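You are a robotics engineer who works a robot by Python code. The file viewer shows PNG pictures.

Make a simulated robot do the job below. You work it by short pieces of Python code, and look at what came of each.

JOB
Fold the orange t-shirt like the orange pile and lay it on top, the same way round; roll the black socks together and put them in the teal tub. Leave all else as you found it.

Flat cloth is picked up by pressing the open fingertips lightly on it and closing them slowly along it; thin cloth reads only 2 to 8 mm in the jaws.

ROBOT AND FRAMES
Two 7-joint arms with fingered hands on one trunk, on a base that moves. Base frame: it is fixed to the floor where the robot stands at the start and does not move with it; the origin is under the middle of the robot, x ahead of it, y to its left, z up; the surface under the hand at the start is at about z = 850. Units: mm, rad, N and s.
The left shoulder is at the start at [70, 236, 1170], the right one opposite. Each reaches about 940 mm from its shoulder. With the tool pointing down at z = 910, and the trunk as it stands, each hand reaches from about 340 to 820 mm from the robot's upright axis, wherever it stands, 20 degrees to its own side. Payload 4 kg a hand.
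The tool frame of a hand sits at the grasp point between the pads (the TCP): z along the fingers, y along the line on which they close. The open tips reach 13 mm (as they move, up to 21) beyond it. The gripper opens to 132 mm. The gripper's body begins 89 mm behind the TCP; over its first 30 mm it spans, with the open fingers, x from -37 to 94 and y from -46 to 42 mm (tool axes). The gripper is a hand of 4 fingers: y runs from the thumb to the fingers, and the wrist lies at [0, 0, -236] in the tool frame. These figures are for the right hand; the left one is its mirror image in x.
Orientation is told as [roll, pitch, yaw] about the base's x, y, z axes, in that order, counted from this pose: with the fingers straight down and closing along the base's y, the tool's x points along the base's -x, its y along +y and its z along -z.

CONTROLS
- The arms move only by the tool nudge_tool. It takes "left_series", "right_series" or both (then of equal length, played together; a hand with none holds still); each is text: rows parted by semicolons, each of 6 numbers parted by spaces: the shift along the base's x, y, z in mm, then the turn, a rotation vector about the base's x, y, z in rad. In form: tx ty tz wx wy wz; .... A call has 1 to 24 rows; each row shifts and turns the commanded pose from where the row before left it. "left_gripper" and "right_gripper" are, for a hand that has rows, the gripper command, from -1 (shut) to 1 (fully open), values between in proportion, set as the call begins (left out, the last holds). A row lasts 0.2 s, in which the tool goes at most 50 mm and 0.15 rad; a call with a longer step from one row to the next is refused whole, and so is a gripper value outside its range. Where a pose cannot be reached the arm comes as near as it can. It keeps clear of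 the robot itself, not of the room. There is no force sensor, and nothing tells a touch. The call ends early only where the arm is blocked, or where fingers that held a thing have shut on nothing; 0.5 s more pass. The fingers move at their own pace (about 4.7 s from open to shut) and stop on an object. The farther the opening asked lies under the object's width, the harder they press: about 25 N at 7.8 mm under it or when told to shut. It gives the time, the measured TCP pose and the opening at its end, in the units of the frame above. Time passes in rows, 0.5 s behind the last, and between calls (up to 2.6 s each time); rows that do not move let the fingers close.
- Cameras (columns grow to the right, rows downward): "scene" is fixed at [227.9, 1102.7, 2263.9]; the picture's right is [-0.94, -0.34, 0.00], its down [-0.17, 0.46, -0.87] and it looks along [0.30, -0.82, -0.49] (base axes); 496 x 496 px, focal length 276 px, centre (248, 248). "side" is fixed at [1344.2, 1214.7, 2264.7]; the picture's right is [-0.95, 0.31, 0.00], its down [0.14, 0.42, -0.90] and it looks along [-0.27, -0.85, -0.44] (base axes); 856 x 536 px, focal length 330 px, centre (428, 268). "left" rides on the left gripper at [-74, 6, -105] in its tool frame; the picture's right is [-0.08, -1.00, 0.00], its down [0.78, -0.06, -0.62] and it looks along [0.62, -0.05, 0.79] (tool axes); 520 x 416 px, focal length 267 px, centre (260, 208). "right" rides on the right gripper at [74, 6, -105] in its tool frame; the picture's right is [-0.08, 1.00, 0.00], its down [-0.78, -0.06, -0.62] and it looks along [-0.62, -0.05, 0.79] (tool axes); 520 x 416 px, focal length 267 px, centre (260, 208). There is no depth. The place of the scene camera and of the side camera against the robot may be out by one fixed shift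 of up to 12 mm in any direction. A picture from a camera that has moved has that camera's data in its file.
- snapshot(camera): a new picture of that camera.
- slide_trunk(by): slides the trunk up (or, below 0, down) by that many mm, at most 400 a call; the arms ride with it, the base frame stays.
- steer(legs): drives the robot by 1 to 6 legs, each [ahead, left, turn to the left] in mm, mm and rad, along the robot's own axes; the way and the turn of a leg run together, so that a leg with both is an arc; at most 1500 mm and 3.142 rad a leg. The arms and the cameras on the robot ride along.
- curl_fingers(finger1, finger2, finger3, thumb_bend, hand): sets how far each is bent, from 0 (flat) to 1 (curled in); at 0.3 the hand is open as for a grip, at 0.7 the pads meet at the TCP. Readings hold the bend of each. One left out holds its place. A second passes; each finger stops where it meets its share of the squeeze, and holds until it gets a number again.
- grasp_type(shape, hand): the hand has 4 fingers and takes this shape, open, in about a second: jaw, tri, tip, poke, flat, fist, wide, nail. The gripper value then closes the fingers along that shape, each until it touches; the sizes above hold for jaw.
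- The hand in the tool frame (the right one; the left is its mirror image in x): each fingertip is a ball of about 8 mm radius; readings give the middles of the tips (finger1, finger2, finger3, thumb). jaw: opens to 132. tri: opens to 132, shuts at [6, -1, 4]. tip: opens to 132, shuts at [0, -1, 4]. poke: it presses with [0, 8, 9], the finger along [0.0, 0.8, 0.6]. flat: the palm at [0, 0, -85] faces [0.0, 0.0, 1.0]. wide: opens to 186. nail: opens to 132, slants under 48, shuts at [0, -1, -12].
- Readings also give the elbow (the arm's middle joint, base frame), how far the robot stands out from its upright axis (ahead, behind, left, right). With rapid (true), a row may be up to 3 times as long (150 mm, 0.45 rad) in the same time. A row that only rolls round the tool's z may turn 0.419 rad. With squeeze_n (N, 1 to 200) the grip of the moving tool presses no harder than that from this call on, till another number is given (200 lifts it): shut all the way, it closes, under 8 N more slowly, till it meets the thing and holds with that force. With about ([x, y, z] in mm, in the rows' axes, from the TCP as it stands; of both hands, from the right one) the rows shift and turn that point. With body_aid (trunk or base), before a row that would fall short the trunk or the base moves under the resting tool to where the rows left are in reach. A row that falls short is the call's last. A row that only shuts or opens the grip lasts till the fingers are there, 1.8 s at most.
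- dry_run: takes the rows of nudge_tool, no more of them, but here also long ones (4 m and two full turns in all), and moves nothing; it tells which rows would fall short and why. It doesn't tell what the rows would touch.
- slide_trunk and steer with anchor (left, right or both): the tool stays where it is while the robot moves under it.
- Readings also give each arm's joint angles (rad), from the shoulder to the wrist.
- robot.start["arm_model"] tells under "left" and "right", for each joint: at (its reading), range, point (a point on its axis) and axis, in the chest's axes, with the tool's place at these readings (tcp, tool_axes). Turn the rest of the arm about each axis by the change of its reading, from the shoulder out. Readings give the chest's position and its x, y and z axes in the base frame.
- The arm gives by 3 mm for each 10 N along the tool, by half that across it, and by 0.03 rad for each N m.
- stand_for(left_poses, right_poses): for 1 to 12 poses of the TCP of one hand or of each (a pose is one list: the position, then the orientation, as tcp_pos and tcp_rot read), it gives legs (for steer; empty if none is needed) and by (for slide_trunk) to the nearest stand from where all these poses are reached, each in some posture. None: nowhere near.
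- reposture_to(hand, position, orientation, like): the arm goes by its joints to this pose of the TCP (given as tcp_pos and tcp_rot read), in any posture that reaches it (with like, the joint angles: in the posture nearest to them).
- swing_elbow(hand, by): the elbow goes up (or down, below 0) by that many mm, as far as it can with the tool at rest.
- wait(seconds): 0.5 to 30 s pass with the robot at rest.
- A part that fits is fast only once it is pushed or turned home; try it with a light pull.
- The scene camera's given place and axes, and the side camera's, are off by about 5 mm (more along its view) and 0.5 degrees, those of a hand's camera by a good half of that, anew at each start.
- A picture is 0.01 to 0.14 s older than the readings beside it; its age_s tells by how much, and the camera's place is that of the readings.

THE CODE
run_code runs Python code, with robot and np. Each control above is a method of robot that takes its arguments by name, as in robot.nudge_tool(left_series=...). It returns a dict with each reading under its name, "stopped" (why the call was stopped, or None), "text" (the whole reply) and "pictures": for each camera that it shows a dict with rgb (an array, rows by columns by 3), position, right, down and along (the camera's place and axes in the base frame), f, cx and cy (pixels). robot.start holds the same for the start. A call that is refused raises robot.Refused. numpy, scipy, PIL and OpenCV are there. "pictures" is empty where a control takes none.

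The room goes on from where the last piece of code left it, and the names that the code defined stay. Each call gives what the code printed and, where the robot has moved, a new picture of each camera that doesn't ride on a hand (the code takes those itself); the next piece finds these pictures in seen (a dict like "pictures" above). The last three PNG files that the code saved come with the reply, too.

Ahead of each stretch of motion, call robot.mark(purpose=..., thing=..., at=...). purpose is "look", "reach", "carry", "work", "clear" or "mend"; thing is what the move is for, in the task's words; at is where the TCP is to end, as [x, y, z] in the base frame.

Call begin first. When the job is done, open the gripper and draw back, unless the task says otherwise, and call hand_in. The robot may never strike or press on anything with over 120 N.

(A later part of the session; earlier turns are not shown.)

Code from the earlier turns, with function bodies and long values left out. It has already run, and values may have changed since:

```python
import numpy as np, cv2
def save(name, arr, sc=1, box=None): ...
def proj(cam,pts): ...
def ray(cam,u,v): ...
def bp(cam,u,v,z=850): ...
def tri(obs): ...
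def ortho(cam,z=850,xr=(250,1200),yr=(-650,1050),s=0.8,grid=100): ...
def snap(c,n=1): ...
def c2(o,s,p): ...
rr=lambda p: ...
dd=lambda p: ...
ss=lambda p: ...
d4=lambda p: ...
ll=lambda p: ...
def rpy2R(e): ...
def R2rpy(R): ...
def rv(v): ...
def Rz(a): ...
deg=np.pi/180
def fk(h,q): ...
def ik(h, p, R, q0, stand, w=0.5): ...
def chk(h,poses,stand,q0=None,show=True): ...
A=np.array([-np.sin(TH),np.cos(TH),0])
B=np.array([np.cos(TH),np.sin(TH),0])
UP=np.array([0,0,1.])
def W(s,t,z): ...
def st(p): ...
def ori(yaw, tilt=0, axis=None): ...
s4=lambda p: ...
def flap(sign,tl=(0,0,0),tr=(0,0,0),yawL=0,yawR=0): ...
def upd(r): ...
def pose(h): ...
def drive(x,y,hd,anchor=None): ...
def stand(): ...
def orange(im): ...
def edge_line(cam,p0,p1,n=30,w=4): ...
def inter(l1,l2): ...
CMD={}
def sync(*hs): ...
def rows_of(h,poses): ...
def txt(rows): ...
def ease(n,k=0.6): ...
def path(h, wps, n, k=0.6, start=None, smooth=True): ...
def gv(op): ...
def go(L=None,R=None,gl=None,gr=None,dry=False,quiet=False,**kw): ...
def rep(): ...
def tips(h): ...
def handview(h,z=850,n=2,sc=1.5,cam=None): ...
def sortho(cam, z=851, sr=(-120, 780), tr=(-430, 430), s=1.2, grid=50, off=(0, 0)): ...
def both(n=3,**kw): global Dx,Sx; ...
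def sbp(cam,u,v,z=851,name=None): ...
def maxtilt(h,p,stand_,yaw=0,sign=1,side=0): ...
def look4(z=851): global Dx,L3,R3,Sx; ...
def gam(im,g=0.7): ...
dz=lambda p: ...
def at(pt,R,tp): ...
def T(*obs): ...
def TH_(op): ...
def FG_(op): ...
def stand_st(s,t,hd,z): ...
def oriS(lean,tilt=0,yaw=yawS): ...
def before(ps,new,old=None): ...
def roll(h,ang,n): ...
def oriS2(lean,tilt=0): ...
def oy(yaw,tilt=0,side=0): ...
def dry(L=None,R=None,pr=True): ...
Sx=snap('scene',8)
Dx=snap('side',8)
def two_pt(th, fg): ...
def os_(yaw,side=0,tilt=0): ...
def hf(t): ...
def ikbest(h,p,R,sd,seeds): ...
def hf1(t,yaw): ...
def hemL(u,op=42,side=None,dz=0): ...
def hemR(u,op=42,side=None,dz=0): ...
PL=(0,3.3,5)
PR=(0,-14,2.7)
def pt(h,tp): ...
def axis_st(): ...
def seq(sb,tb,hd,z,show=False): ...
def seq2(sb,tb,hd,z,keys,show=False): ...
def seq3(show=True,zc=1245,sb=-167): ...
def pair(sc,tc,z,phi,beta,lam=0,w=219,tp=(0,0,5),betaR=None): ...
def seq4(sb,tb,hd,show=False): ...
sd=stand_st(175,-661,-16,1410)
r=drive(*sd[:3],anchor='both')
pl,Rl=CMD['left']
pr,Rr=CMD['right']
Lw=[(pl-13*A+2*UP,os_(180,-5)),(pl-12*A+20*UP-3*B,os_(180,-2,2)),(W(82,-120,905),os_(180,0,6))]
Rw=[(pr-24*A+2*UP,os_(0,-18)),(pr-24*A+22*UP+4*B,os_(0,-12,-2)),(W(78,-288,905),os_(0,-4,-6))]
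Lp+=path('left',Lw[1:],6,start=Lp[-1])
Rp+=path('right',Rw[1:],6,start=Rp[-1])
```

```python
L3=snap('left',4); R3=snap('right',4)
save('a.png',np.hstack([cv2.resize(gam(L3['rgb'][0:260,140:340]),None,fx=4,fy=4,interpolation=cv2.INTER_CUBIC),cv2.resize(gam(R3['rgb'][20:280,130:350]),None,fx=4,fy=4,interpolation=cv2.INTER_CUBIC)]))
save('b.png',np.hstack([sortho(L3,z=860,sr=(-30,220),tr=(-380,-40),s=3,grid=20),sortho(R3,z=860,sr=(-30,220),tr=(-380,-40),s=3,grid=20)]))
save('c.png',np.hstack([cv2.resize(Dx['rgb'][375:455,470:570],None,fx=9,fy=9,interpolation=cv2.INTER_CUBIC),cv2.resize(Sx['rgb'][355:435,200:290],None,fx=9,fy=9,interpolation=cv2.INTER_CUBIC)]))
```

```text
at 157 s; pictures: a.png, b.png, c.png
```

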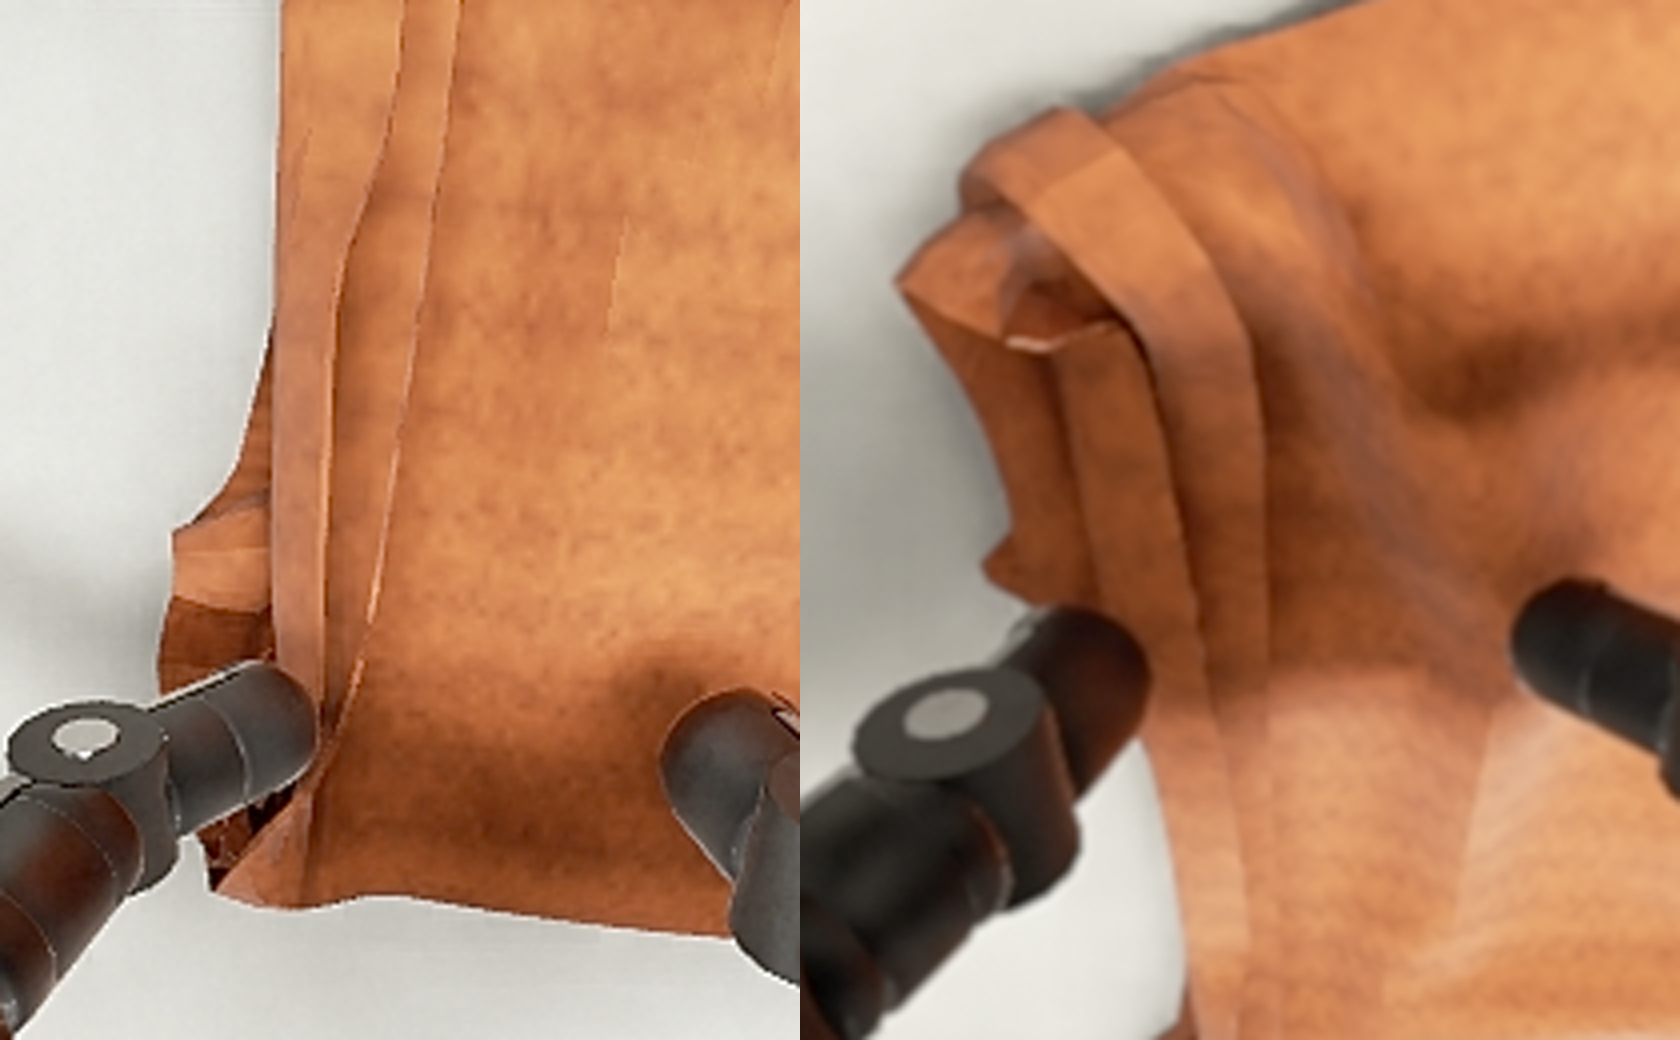

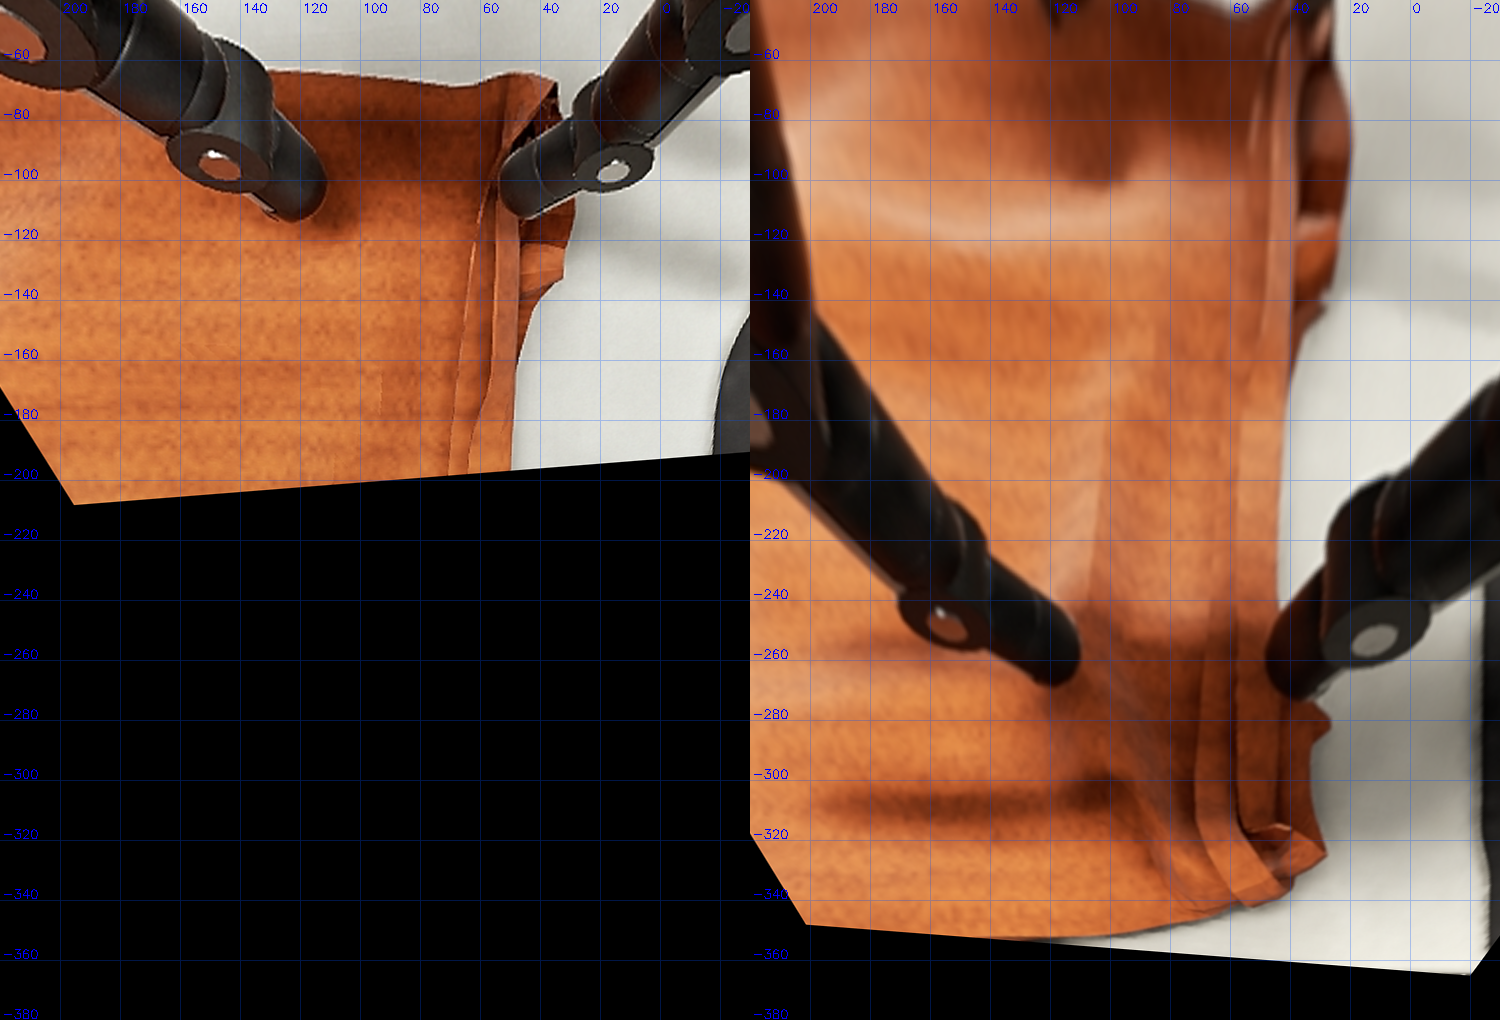

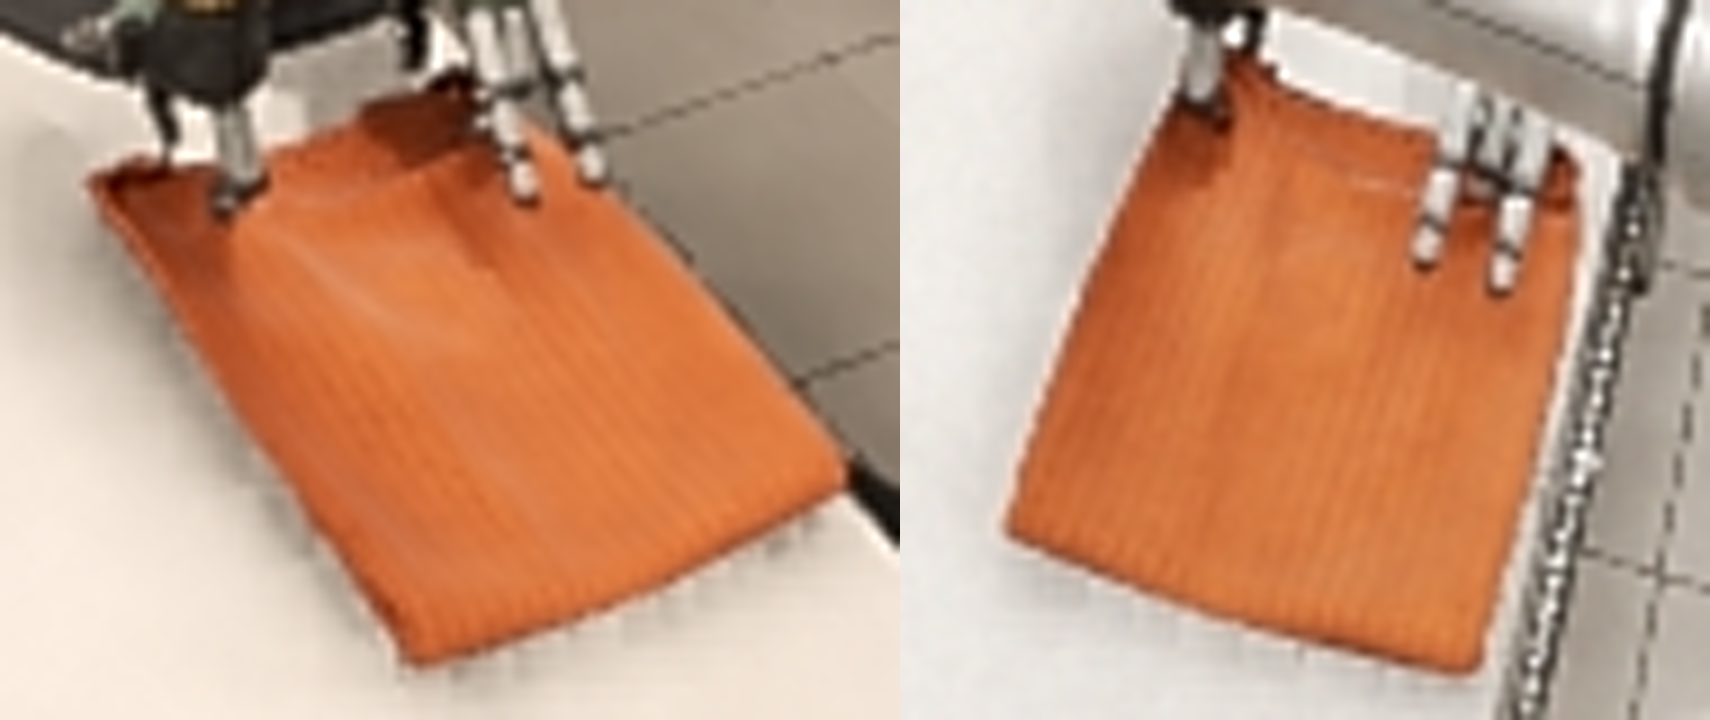

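```python
Lq=at(W(43,-121,861.5),os_(180,-2.2,6),(0,28.7,4.4)); Rq=at(W(39,-287,861.5),os_(0,-3,-6),(0,-30.2,4.8))
Lp=path('left',[(Lq[0]+22*UP-2*A,Lq[1]),Lq],5,k=0.7); Rp=path('right',[(Rq[0]+22*UP-2*A,Rq[1]),Rq],5,k=0.7)
if dry(Lp,Rp):
    go(Lp,Rp)
    for h in('left','right'): print(h,[np.r_[st(p),p[2]] for p in tips(h)])
    look4()
```

```text
['every row is in reach']
left [633.4 103.8 868.2] st [  68.7 -121. ] err [-0.4 -2.9  1.2] rot err 0.004 open 41.7 bend [0.02, 0.57, 0.02, 0.57] tips [[-23.3, 101.9, -11.8], [-0.3, 28.7, 4.4], [22.7, 102.1, -12.6], [0.2, -29.8, 2.7]] q [1.381, 0.023, -2.105, 1.009, -1.068, 0.197, 1.346]
right [466.   92.8 868.1] st [  67.  -288.7] err [-0.9 -1.9  0.3] rot err 0.006 open 41.7 bend [0.01, 0.57, 0.01, 0.57] tips [[22.9, 103.3, -11.7], [0.5, 28.6, 4.9], [-23.7, 102.4, -10.4], [-0.2, -30.2, 4.8]] q [1.401, 0.171, -2.162, 1.812, -0.909, -0.394, 1.281]
t 158.0 chest z 1409.1
left [array([ -33.7, -142.9,  878.6]), array([  40.1, -121.7,  862.8]), array([-33.7, -97.1, 874.6]), array([  98.5, -121. ,  866.6])]
right [array([ 169.5, -313.6,  883. ]), array([  95.8, -288.9,  864.8]), array([ 168.7, -267.1,  886.7]), array([  37.1, -287.7,  861.7])]
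at 158 s; pictures: scene, side, a.png, b.png, c.png
```

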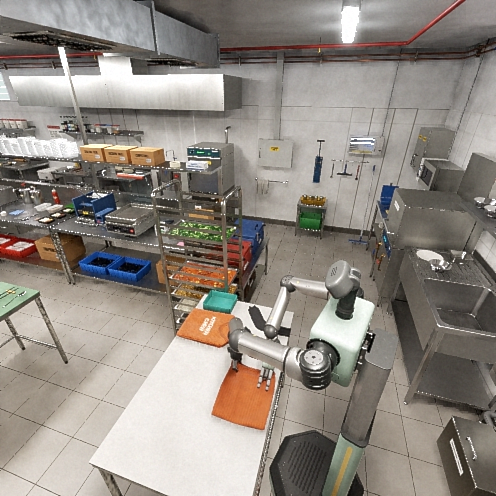

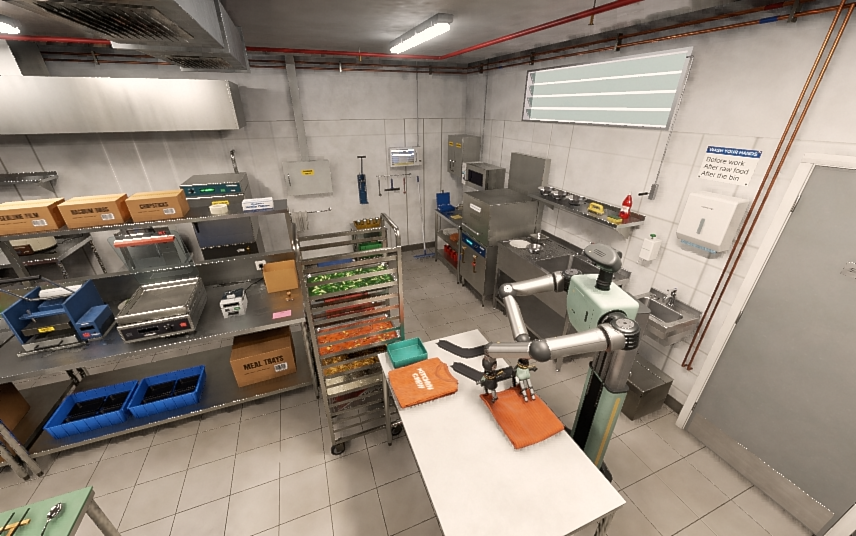

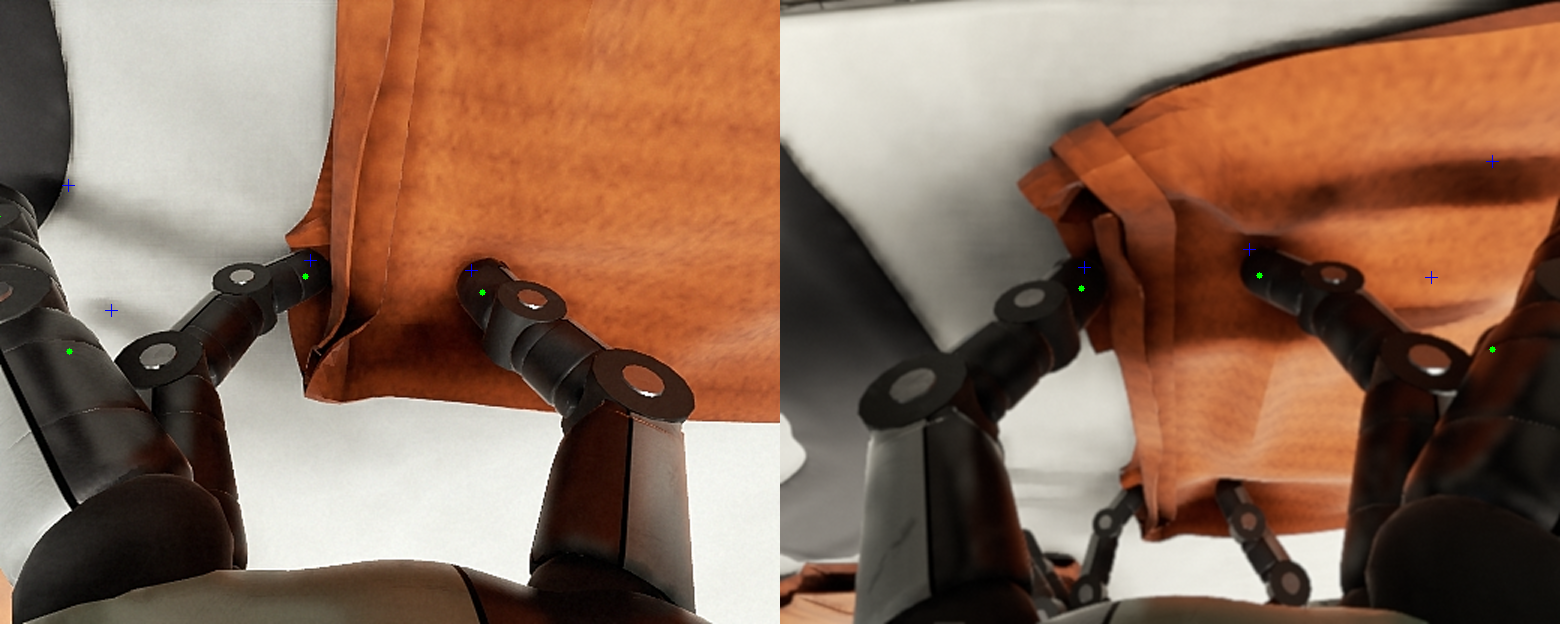

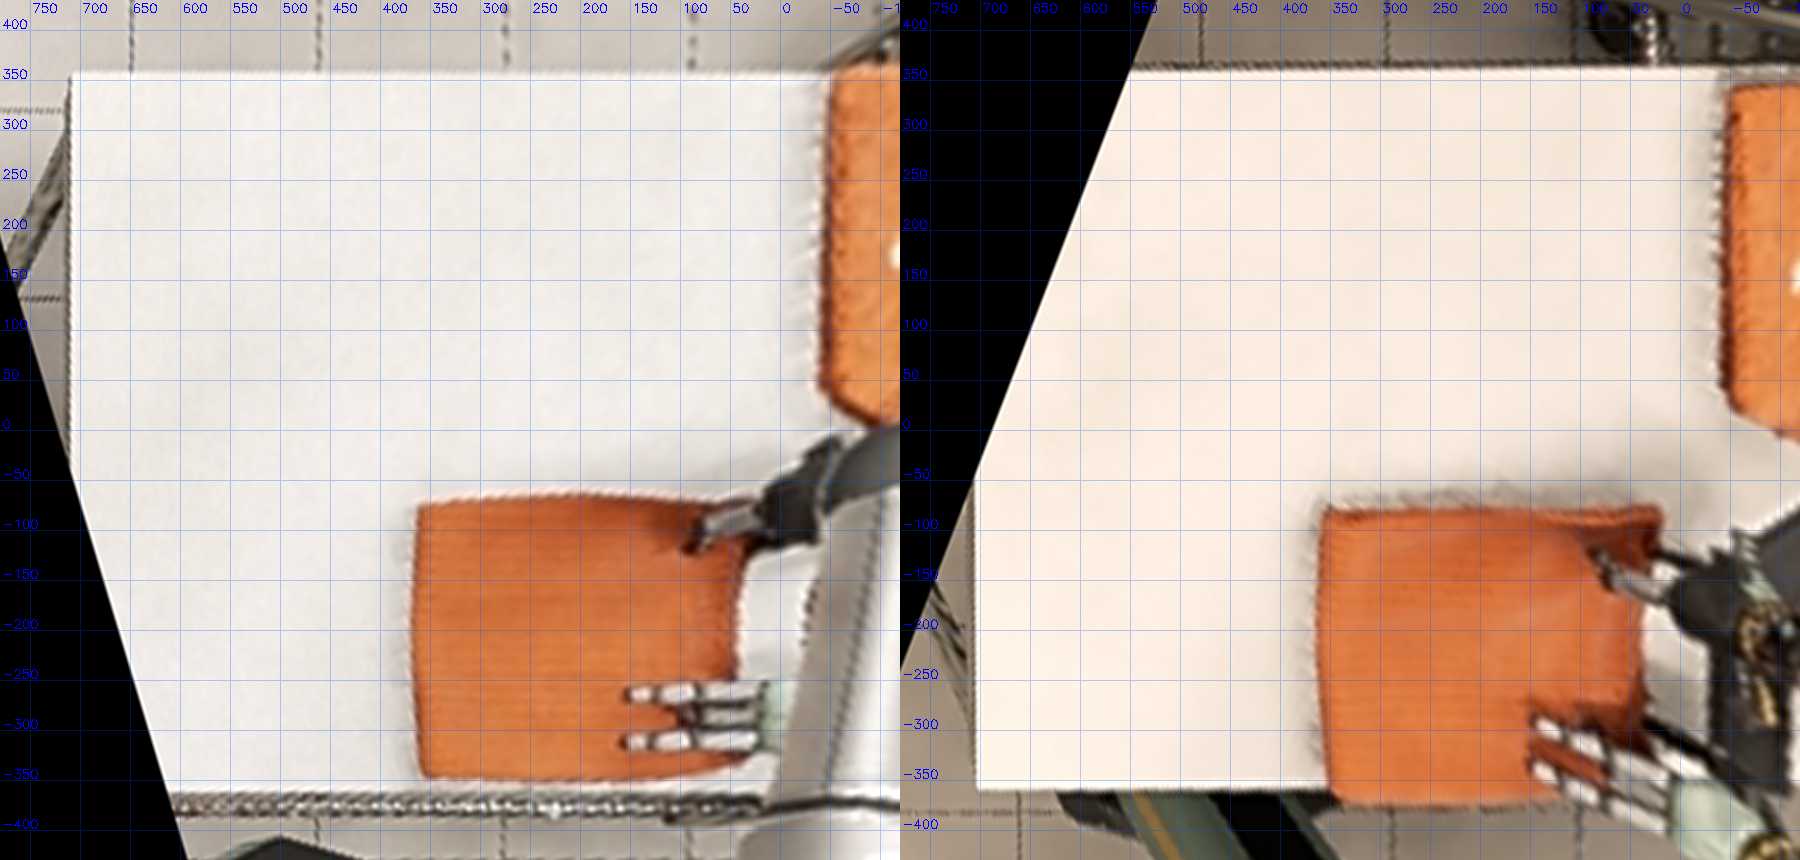

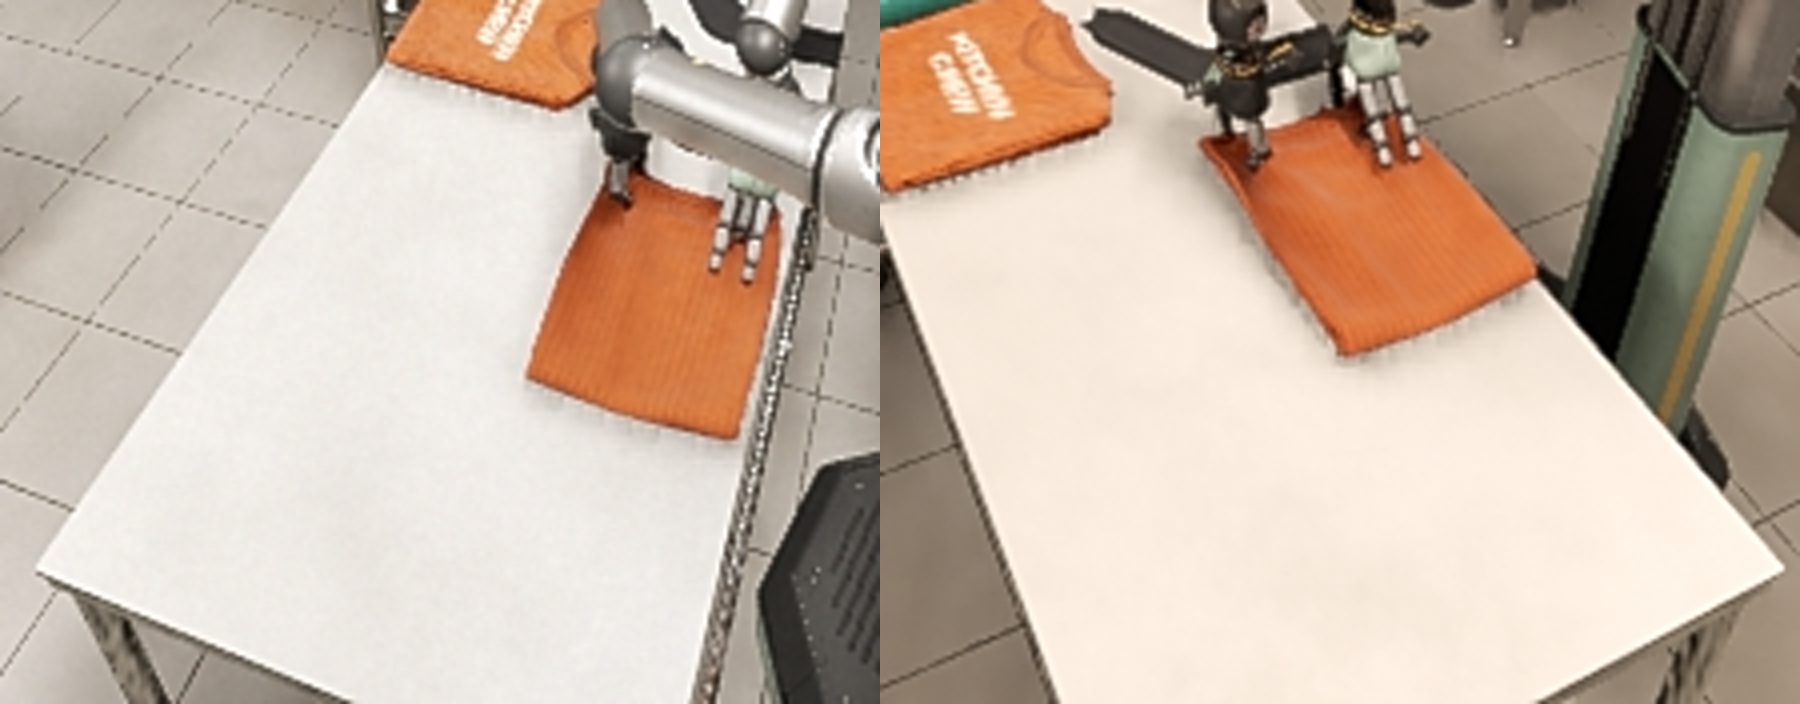

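```python
robot.mark(purpose='reach',thing='folded orange t-shirt (collar end)',at=[float(v) for v in W(90,-121,862)])
Lq=at(W(43,-121,856.5),os_(180,-5,6),(0,28.7,4.4)); Rq=at(W(39,-287,855.5),os_(0,-4,-6),(0,-30.2,4.8))
go(path('left',[Lq],2),path('right',[Rq],2))
for h in('left','right'): print(h,[np.r_[st(p),p[2]] for p in tips(h)])
L3,a=handview('left'); R3,b=handview('right'); save('a.png',np.hstack([a,b]))
```

```text
left [633.9 102.4 866.6] st [  67.2 -120.5] err [-0.  -4.   3.3] rot err 0.003 open 42.7 bend [0.02, 0.58, 0.02, 0.57] tips [[-23.3, 101.9, -11.8], [-0.2, 28.2, 4.9], [22.7, 102.1, -12.6], [-0.2, -31.5, 2.9]] q [1.37, -0.045, -2.138, 0.913, -1.108, 0.239, 1.323]
right [466.7  93.  865. ] st [  67.2 -288. ] err [-0.2 -1.6  2.6] rot err 0.005 open 42.3 bend [0.01, 0.58, 0.01, 0.57] tips [[22.9, 103.3, -11.7], [0.5, 28.6, 4.9], [-23.7, 102.4, -10.4], [-0.2, -30.2, 4.8]] q [1.393, 0.185, -2.164, 1.801, -0.883, -0.386, 1.251]
t 159.0 chest z 1409.2
left [array([ -35.3, -143.4,  872.2]), array([  39.5, -121.5,  859.4]), array([-35.6, -97.6, 868.2]), array([  98.9, -120.8,  866.4])]
right [array([ 169.3, -312.8,  881.9]), array([  96.1, -288.2,  862.2]), array([ 168.5, -266.3,  885.4]), array([  37.4, -287.1,  858. ])]
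at 159 s; pictures: scene, side, a.png
```

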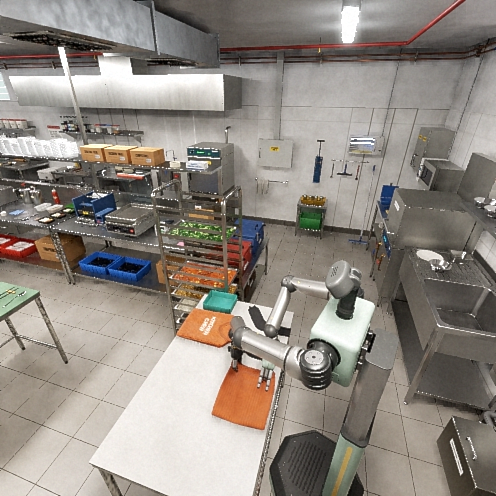

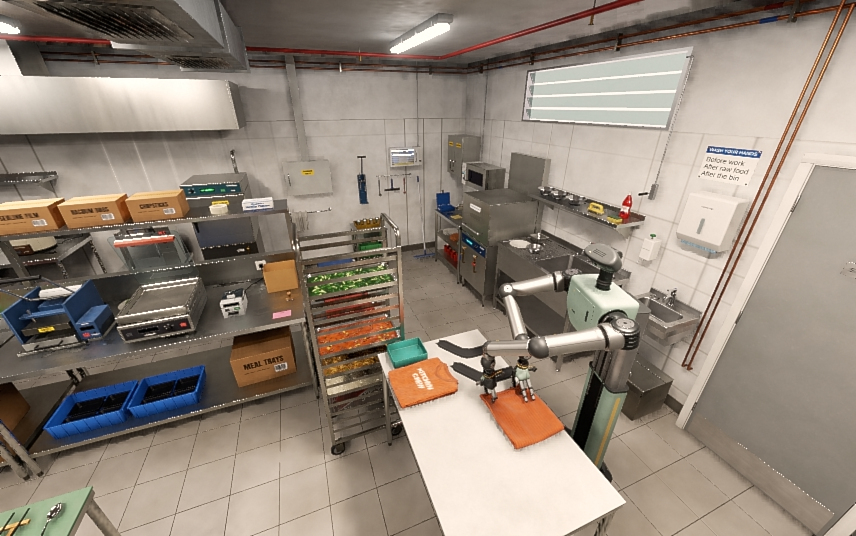

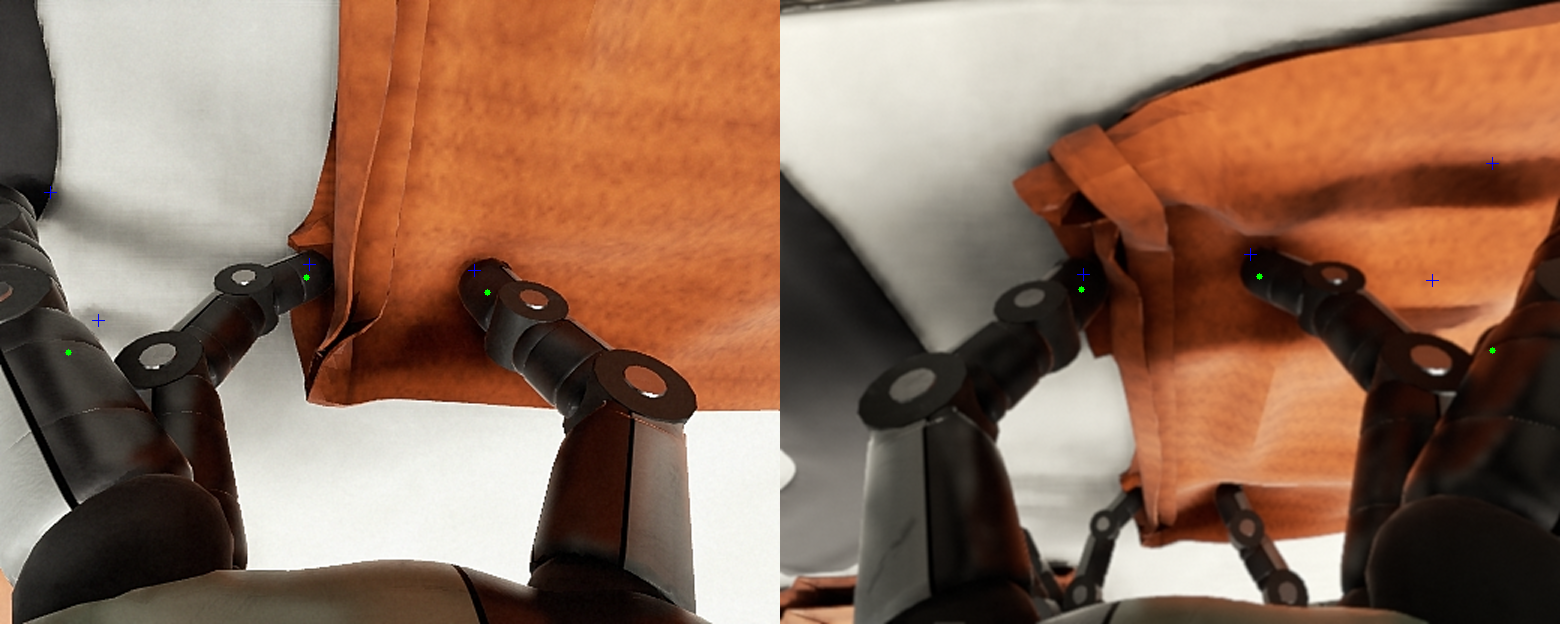

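```python
pl,Rl=CMD['left']; pr,Rr=CMD['right']
iL=pl+Rl@np.array(TH_(42))-0.5*UP; iR=pr+Rr@np.array(FG_(42))-0.8*UP
ops=[max(42-5.6*k,7) for k in range(1,10)]
Lp=[at(iL,os_(180,-5-0.7*(42-o)/35,6),TH_(o)) for o in ops]
Rp=[at(iR,os_(0,-np.degrees(np.arcsin((4.2+1.5*(42-o)/35)/(o+17.3))),-6),FG_(o)) for o in ops]
if dry(Lp,Rp):
    go(Lp,Rp,0,0,squeeze_n=15)
    for h in('left','right'): print(h,[np.r_[st(p),p[2]] for p in tips(h)])
    look4()
```

```text
['every row is in reach']
left [633.4 120.9 867.7] st [  85.7 -120. ] err [ 0.3 -2.9  3.5] rot err 0.008 open 15.3 bend [0.02, 0.59, 0.02, 0.7] tips [[-23.3, 101.9, -11.8], [0.2, 25.8, 5.1], [22.7, 102.1, -12.6], [-0.6, -8.9, 3.8]] q [1.381, 0.009, -2.128, 0.981, -1.112, 0.211, 1.328]
right [466.7 109.8 864.4] st [  84.  -287.1] err [ 0.7 -1.8  3.6] rot err 0.007 open 9.0 bend [0.07, 0.67, 0.06, 0.68] tips [[23.1, 97.4, -7.7], [-0.5, 14.0, 5.1], [-23.2, 96.4, -6.6], [0.4, -9.3, 3.6]] q [1.36, 0.291, -2.152, 1.819, -0.707, -0.349, 1.094]
t 161.7 chest z 1408.9
left [array([ -16.9, -142.5,  872.4]), array([  60.5, -120.5,  860.2]), array([-17. , -96.7, 868.3]), array([  94.9, -120.9,  864.8])]
right [array([ 176.9, -312.8,  892.3]), array([  98.8, -286.3,  862.8]), array([ 175.9, -266.6,  896. ]), array([  75.8, -286.9,  858.7])]
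at 162 s; pictures: scene, side, a.png, b.png, c.png
```

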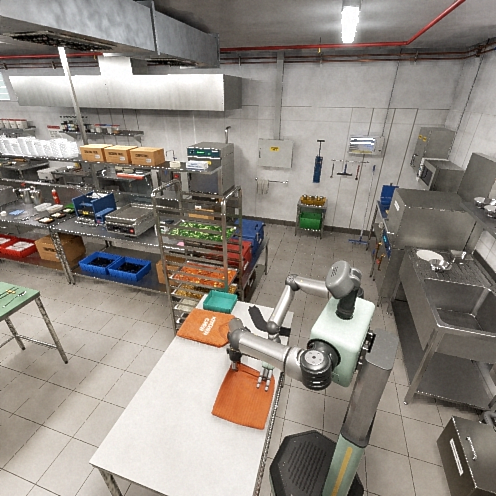

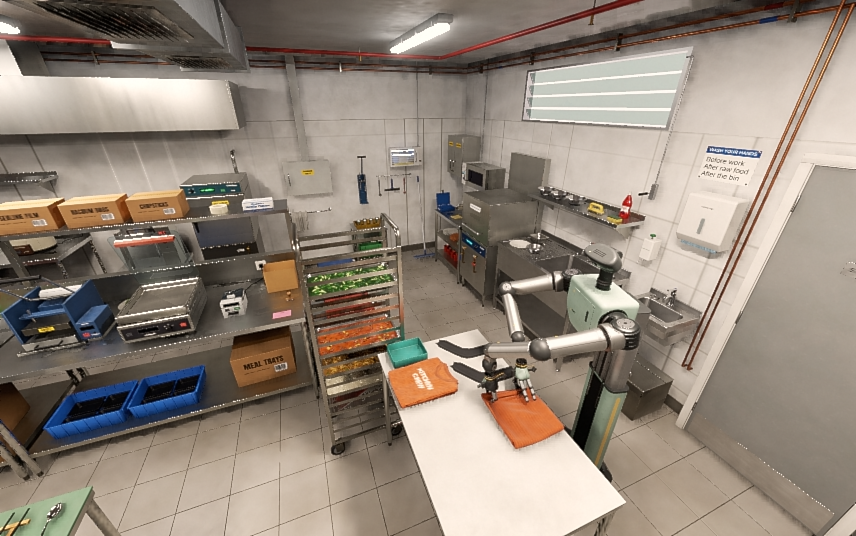

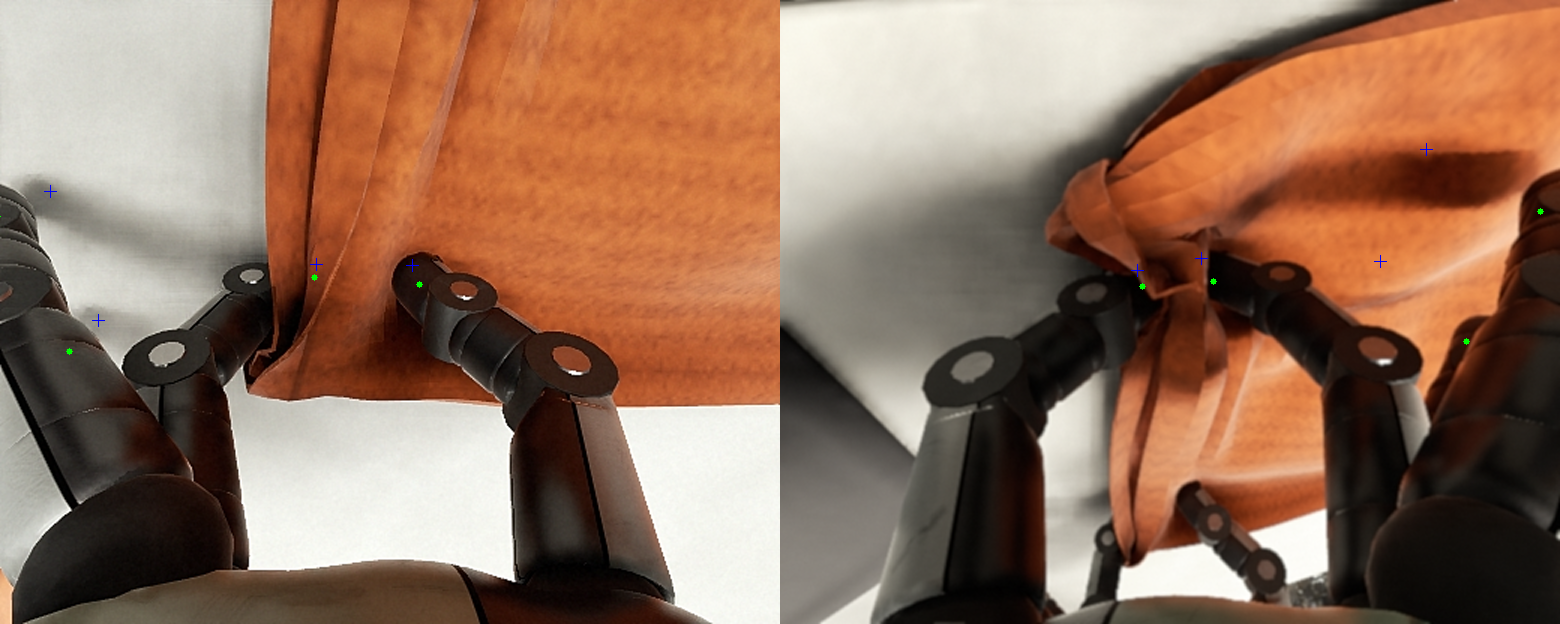

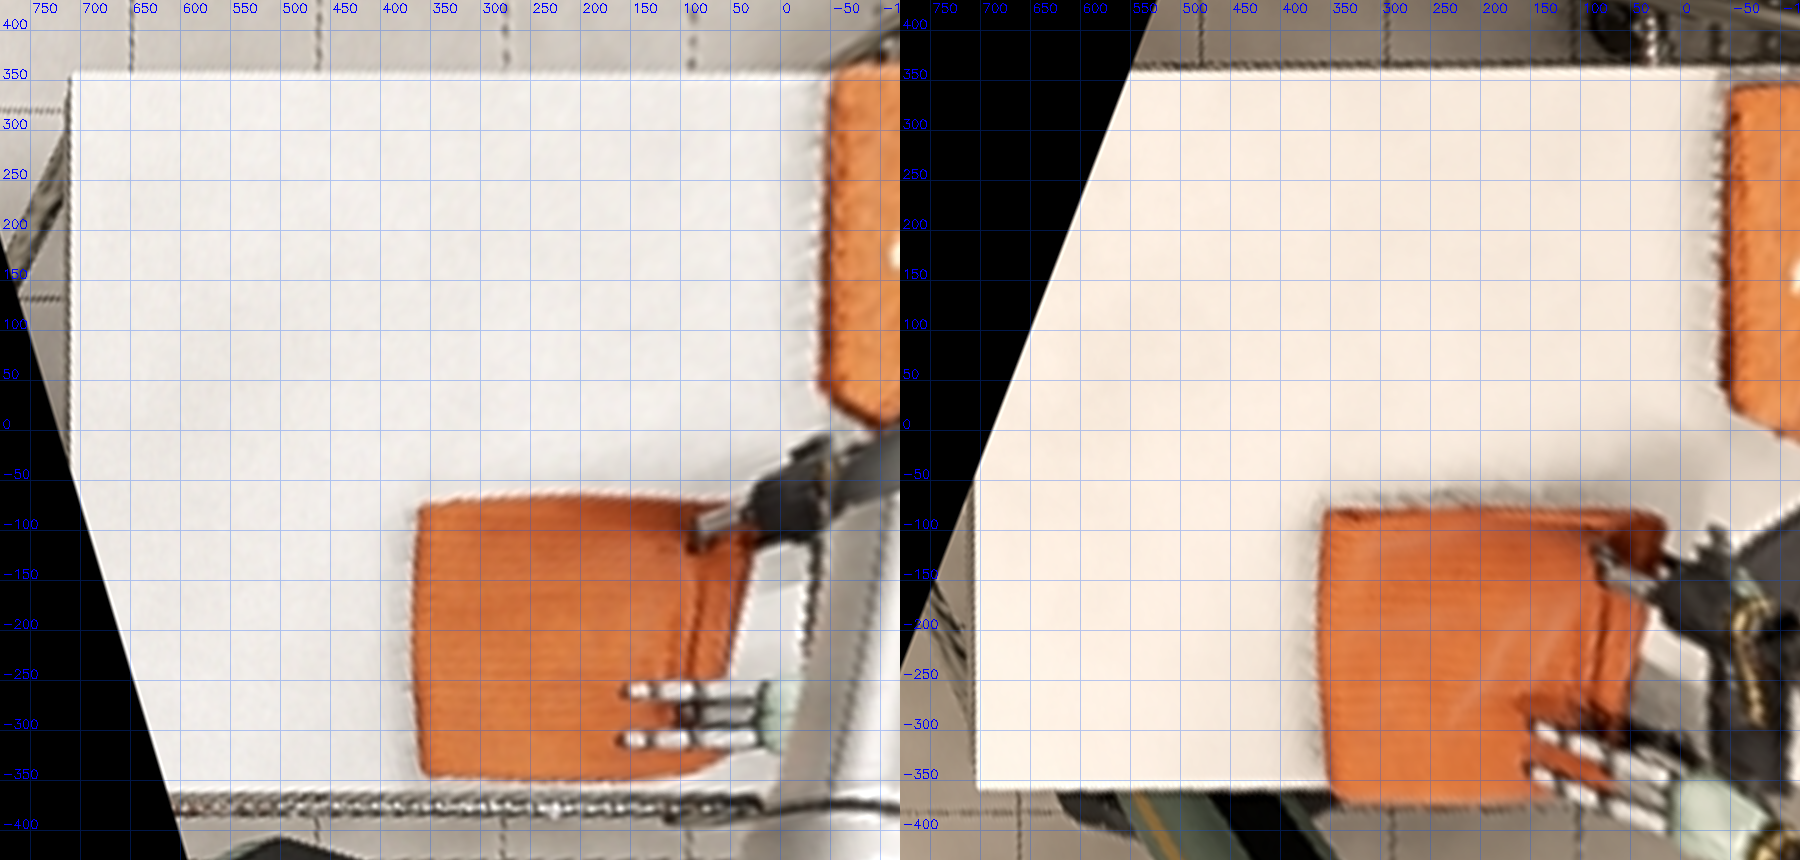

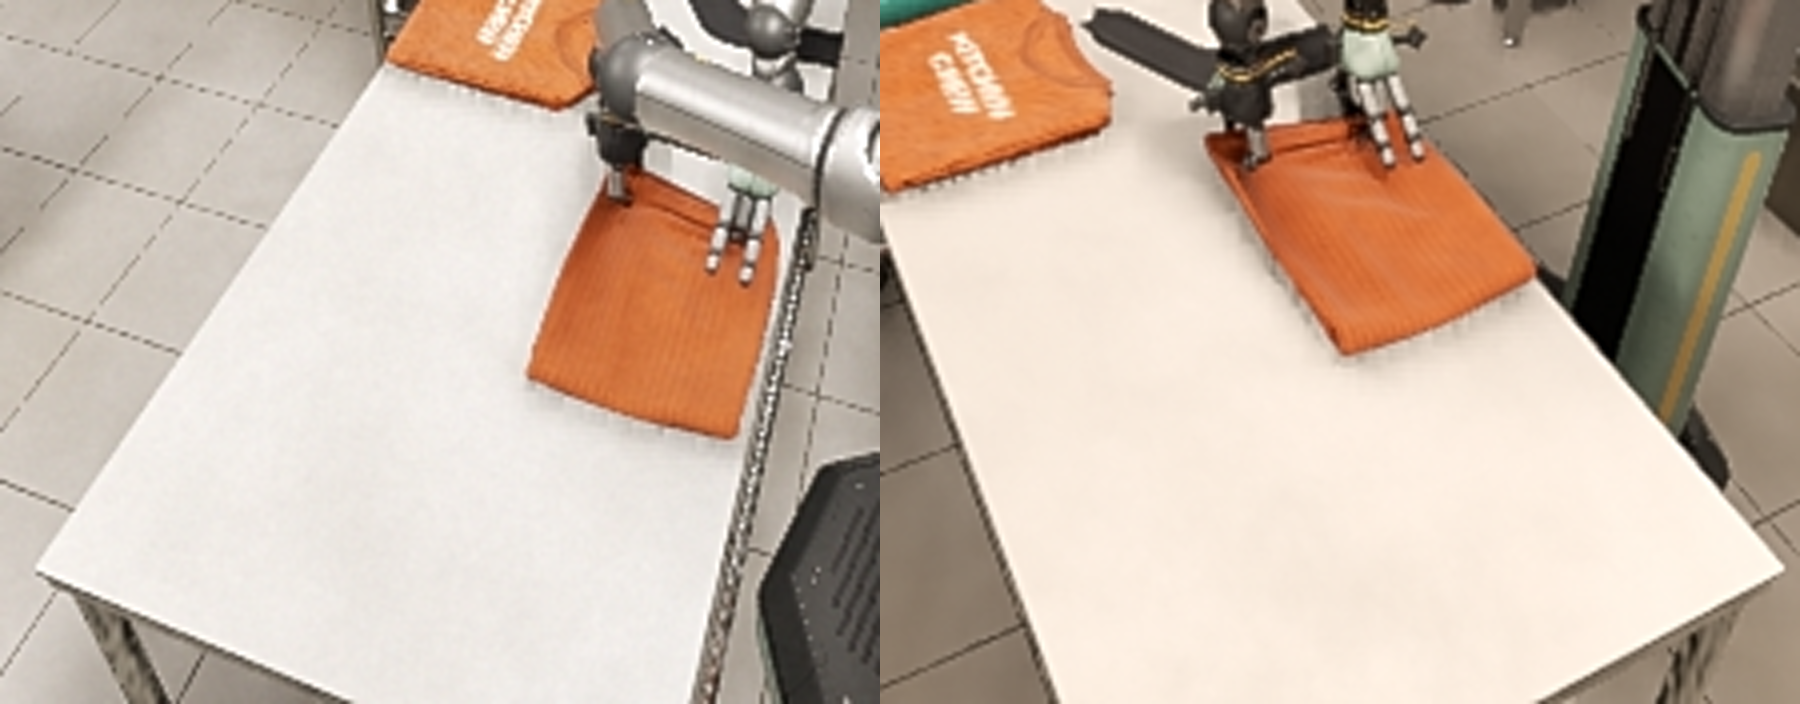

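```python
rep()
L3=snap('left',4); R3=snap('right',4)
save('a.png',np.hstack([cv2.resize(gam(L3['rgb'][60:300,120:340]),None,fx=4,fy=4,interpolation=cv2.INTER_CUBIC),cv2.resize(gam(R3['rgb'][60:300,150:370]),None,fx=4,fy=4,interpolation=cv2.INTER_CUBIC)]))
save('b.png',cv2.resize(gam(R3['rgb'][280:416,170:350]),None,fx=6,fy=6,interpolation=cv2.INTER_CUBIC))
```

```text
left [633.4 120.9 867.7] st [  85.7 -120. ] err [ 0.3 -2.9  3.5] rot err 0.008 open 15.3 bend [0.02, 0.59, 0.02, 0.7] tips [[-23.3, 101.9, -11.8], [0.2, 25.8, 5.1], [22.7, 102.1, -12.6], [-0.6, -8.9, 3.8]] q [1.381, 0.009, -2.128, 0.981, -1.112, 0.211, 1.328]
right [466.7 109.8 864.4] st [  84.  -287.1] err [ 0.7 -1.8  3.6] rot err 0.007 open 9.0 bend [0.07, 0.67, 0.06, 0.68] tips [[23.1, 97.4, -7.7], [-0.5, 14.0, 5.1], [-23.2, 96.4, -6.6], [0.4, -9.3, 3.6]] q [1.36, 0.291, -2.152, 1.819, -0.707, -0.349, 1.094]
t 161.7 chest z 1408.9
at 162 s; pictures: a.png, b.png
```

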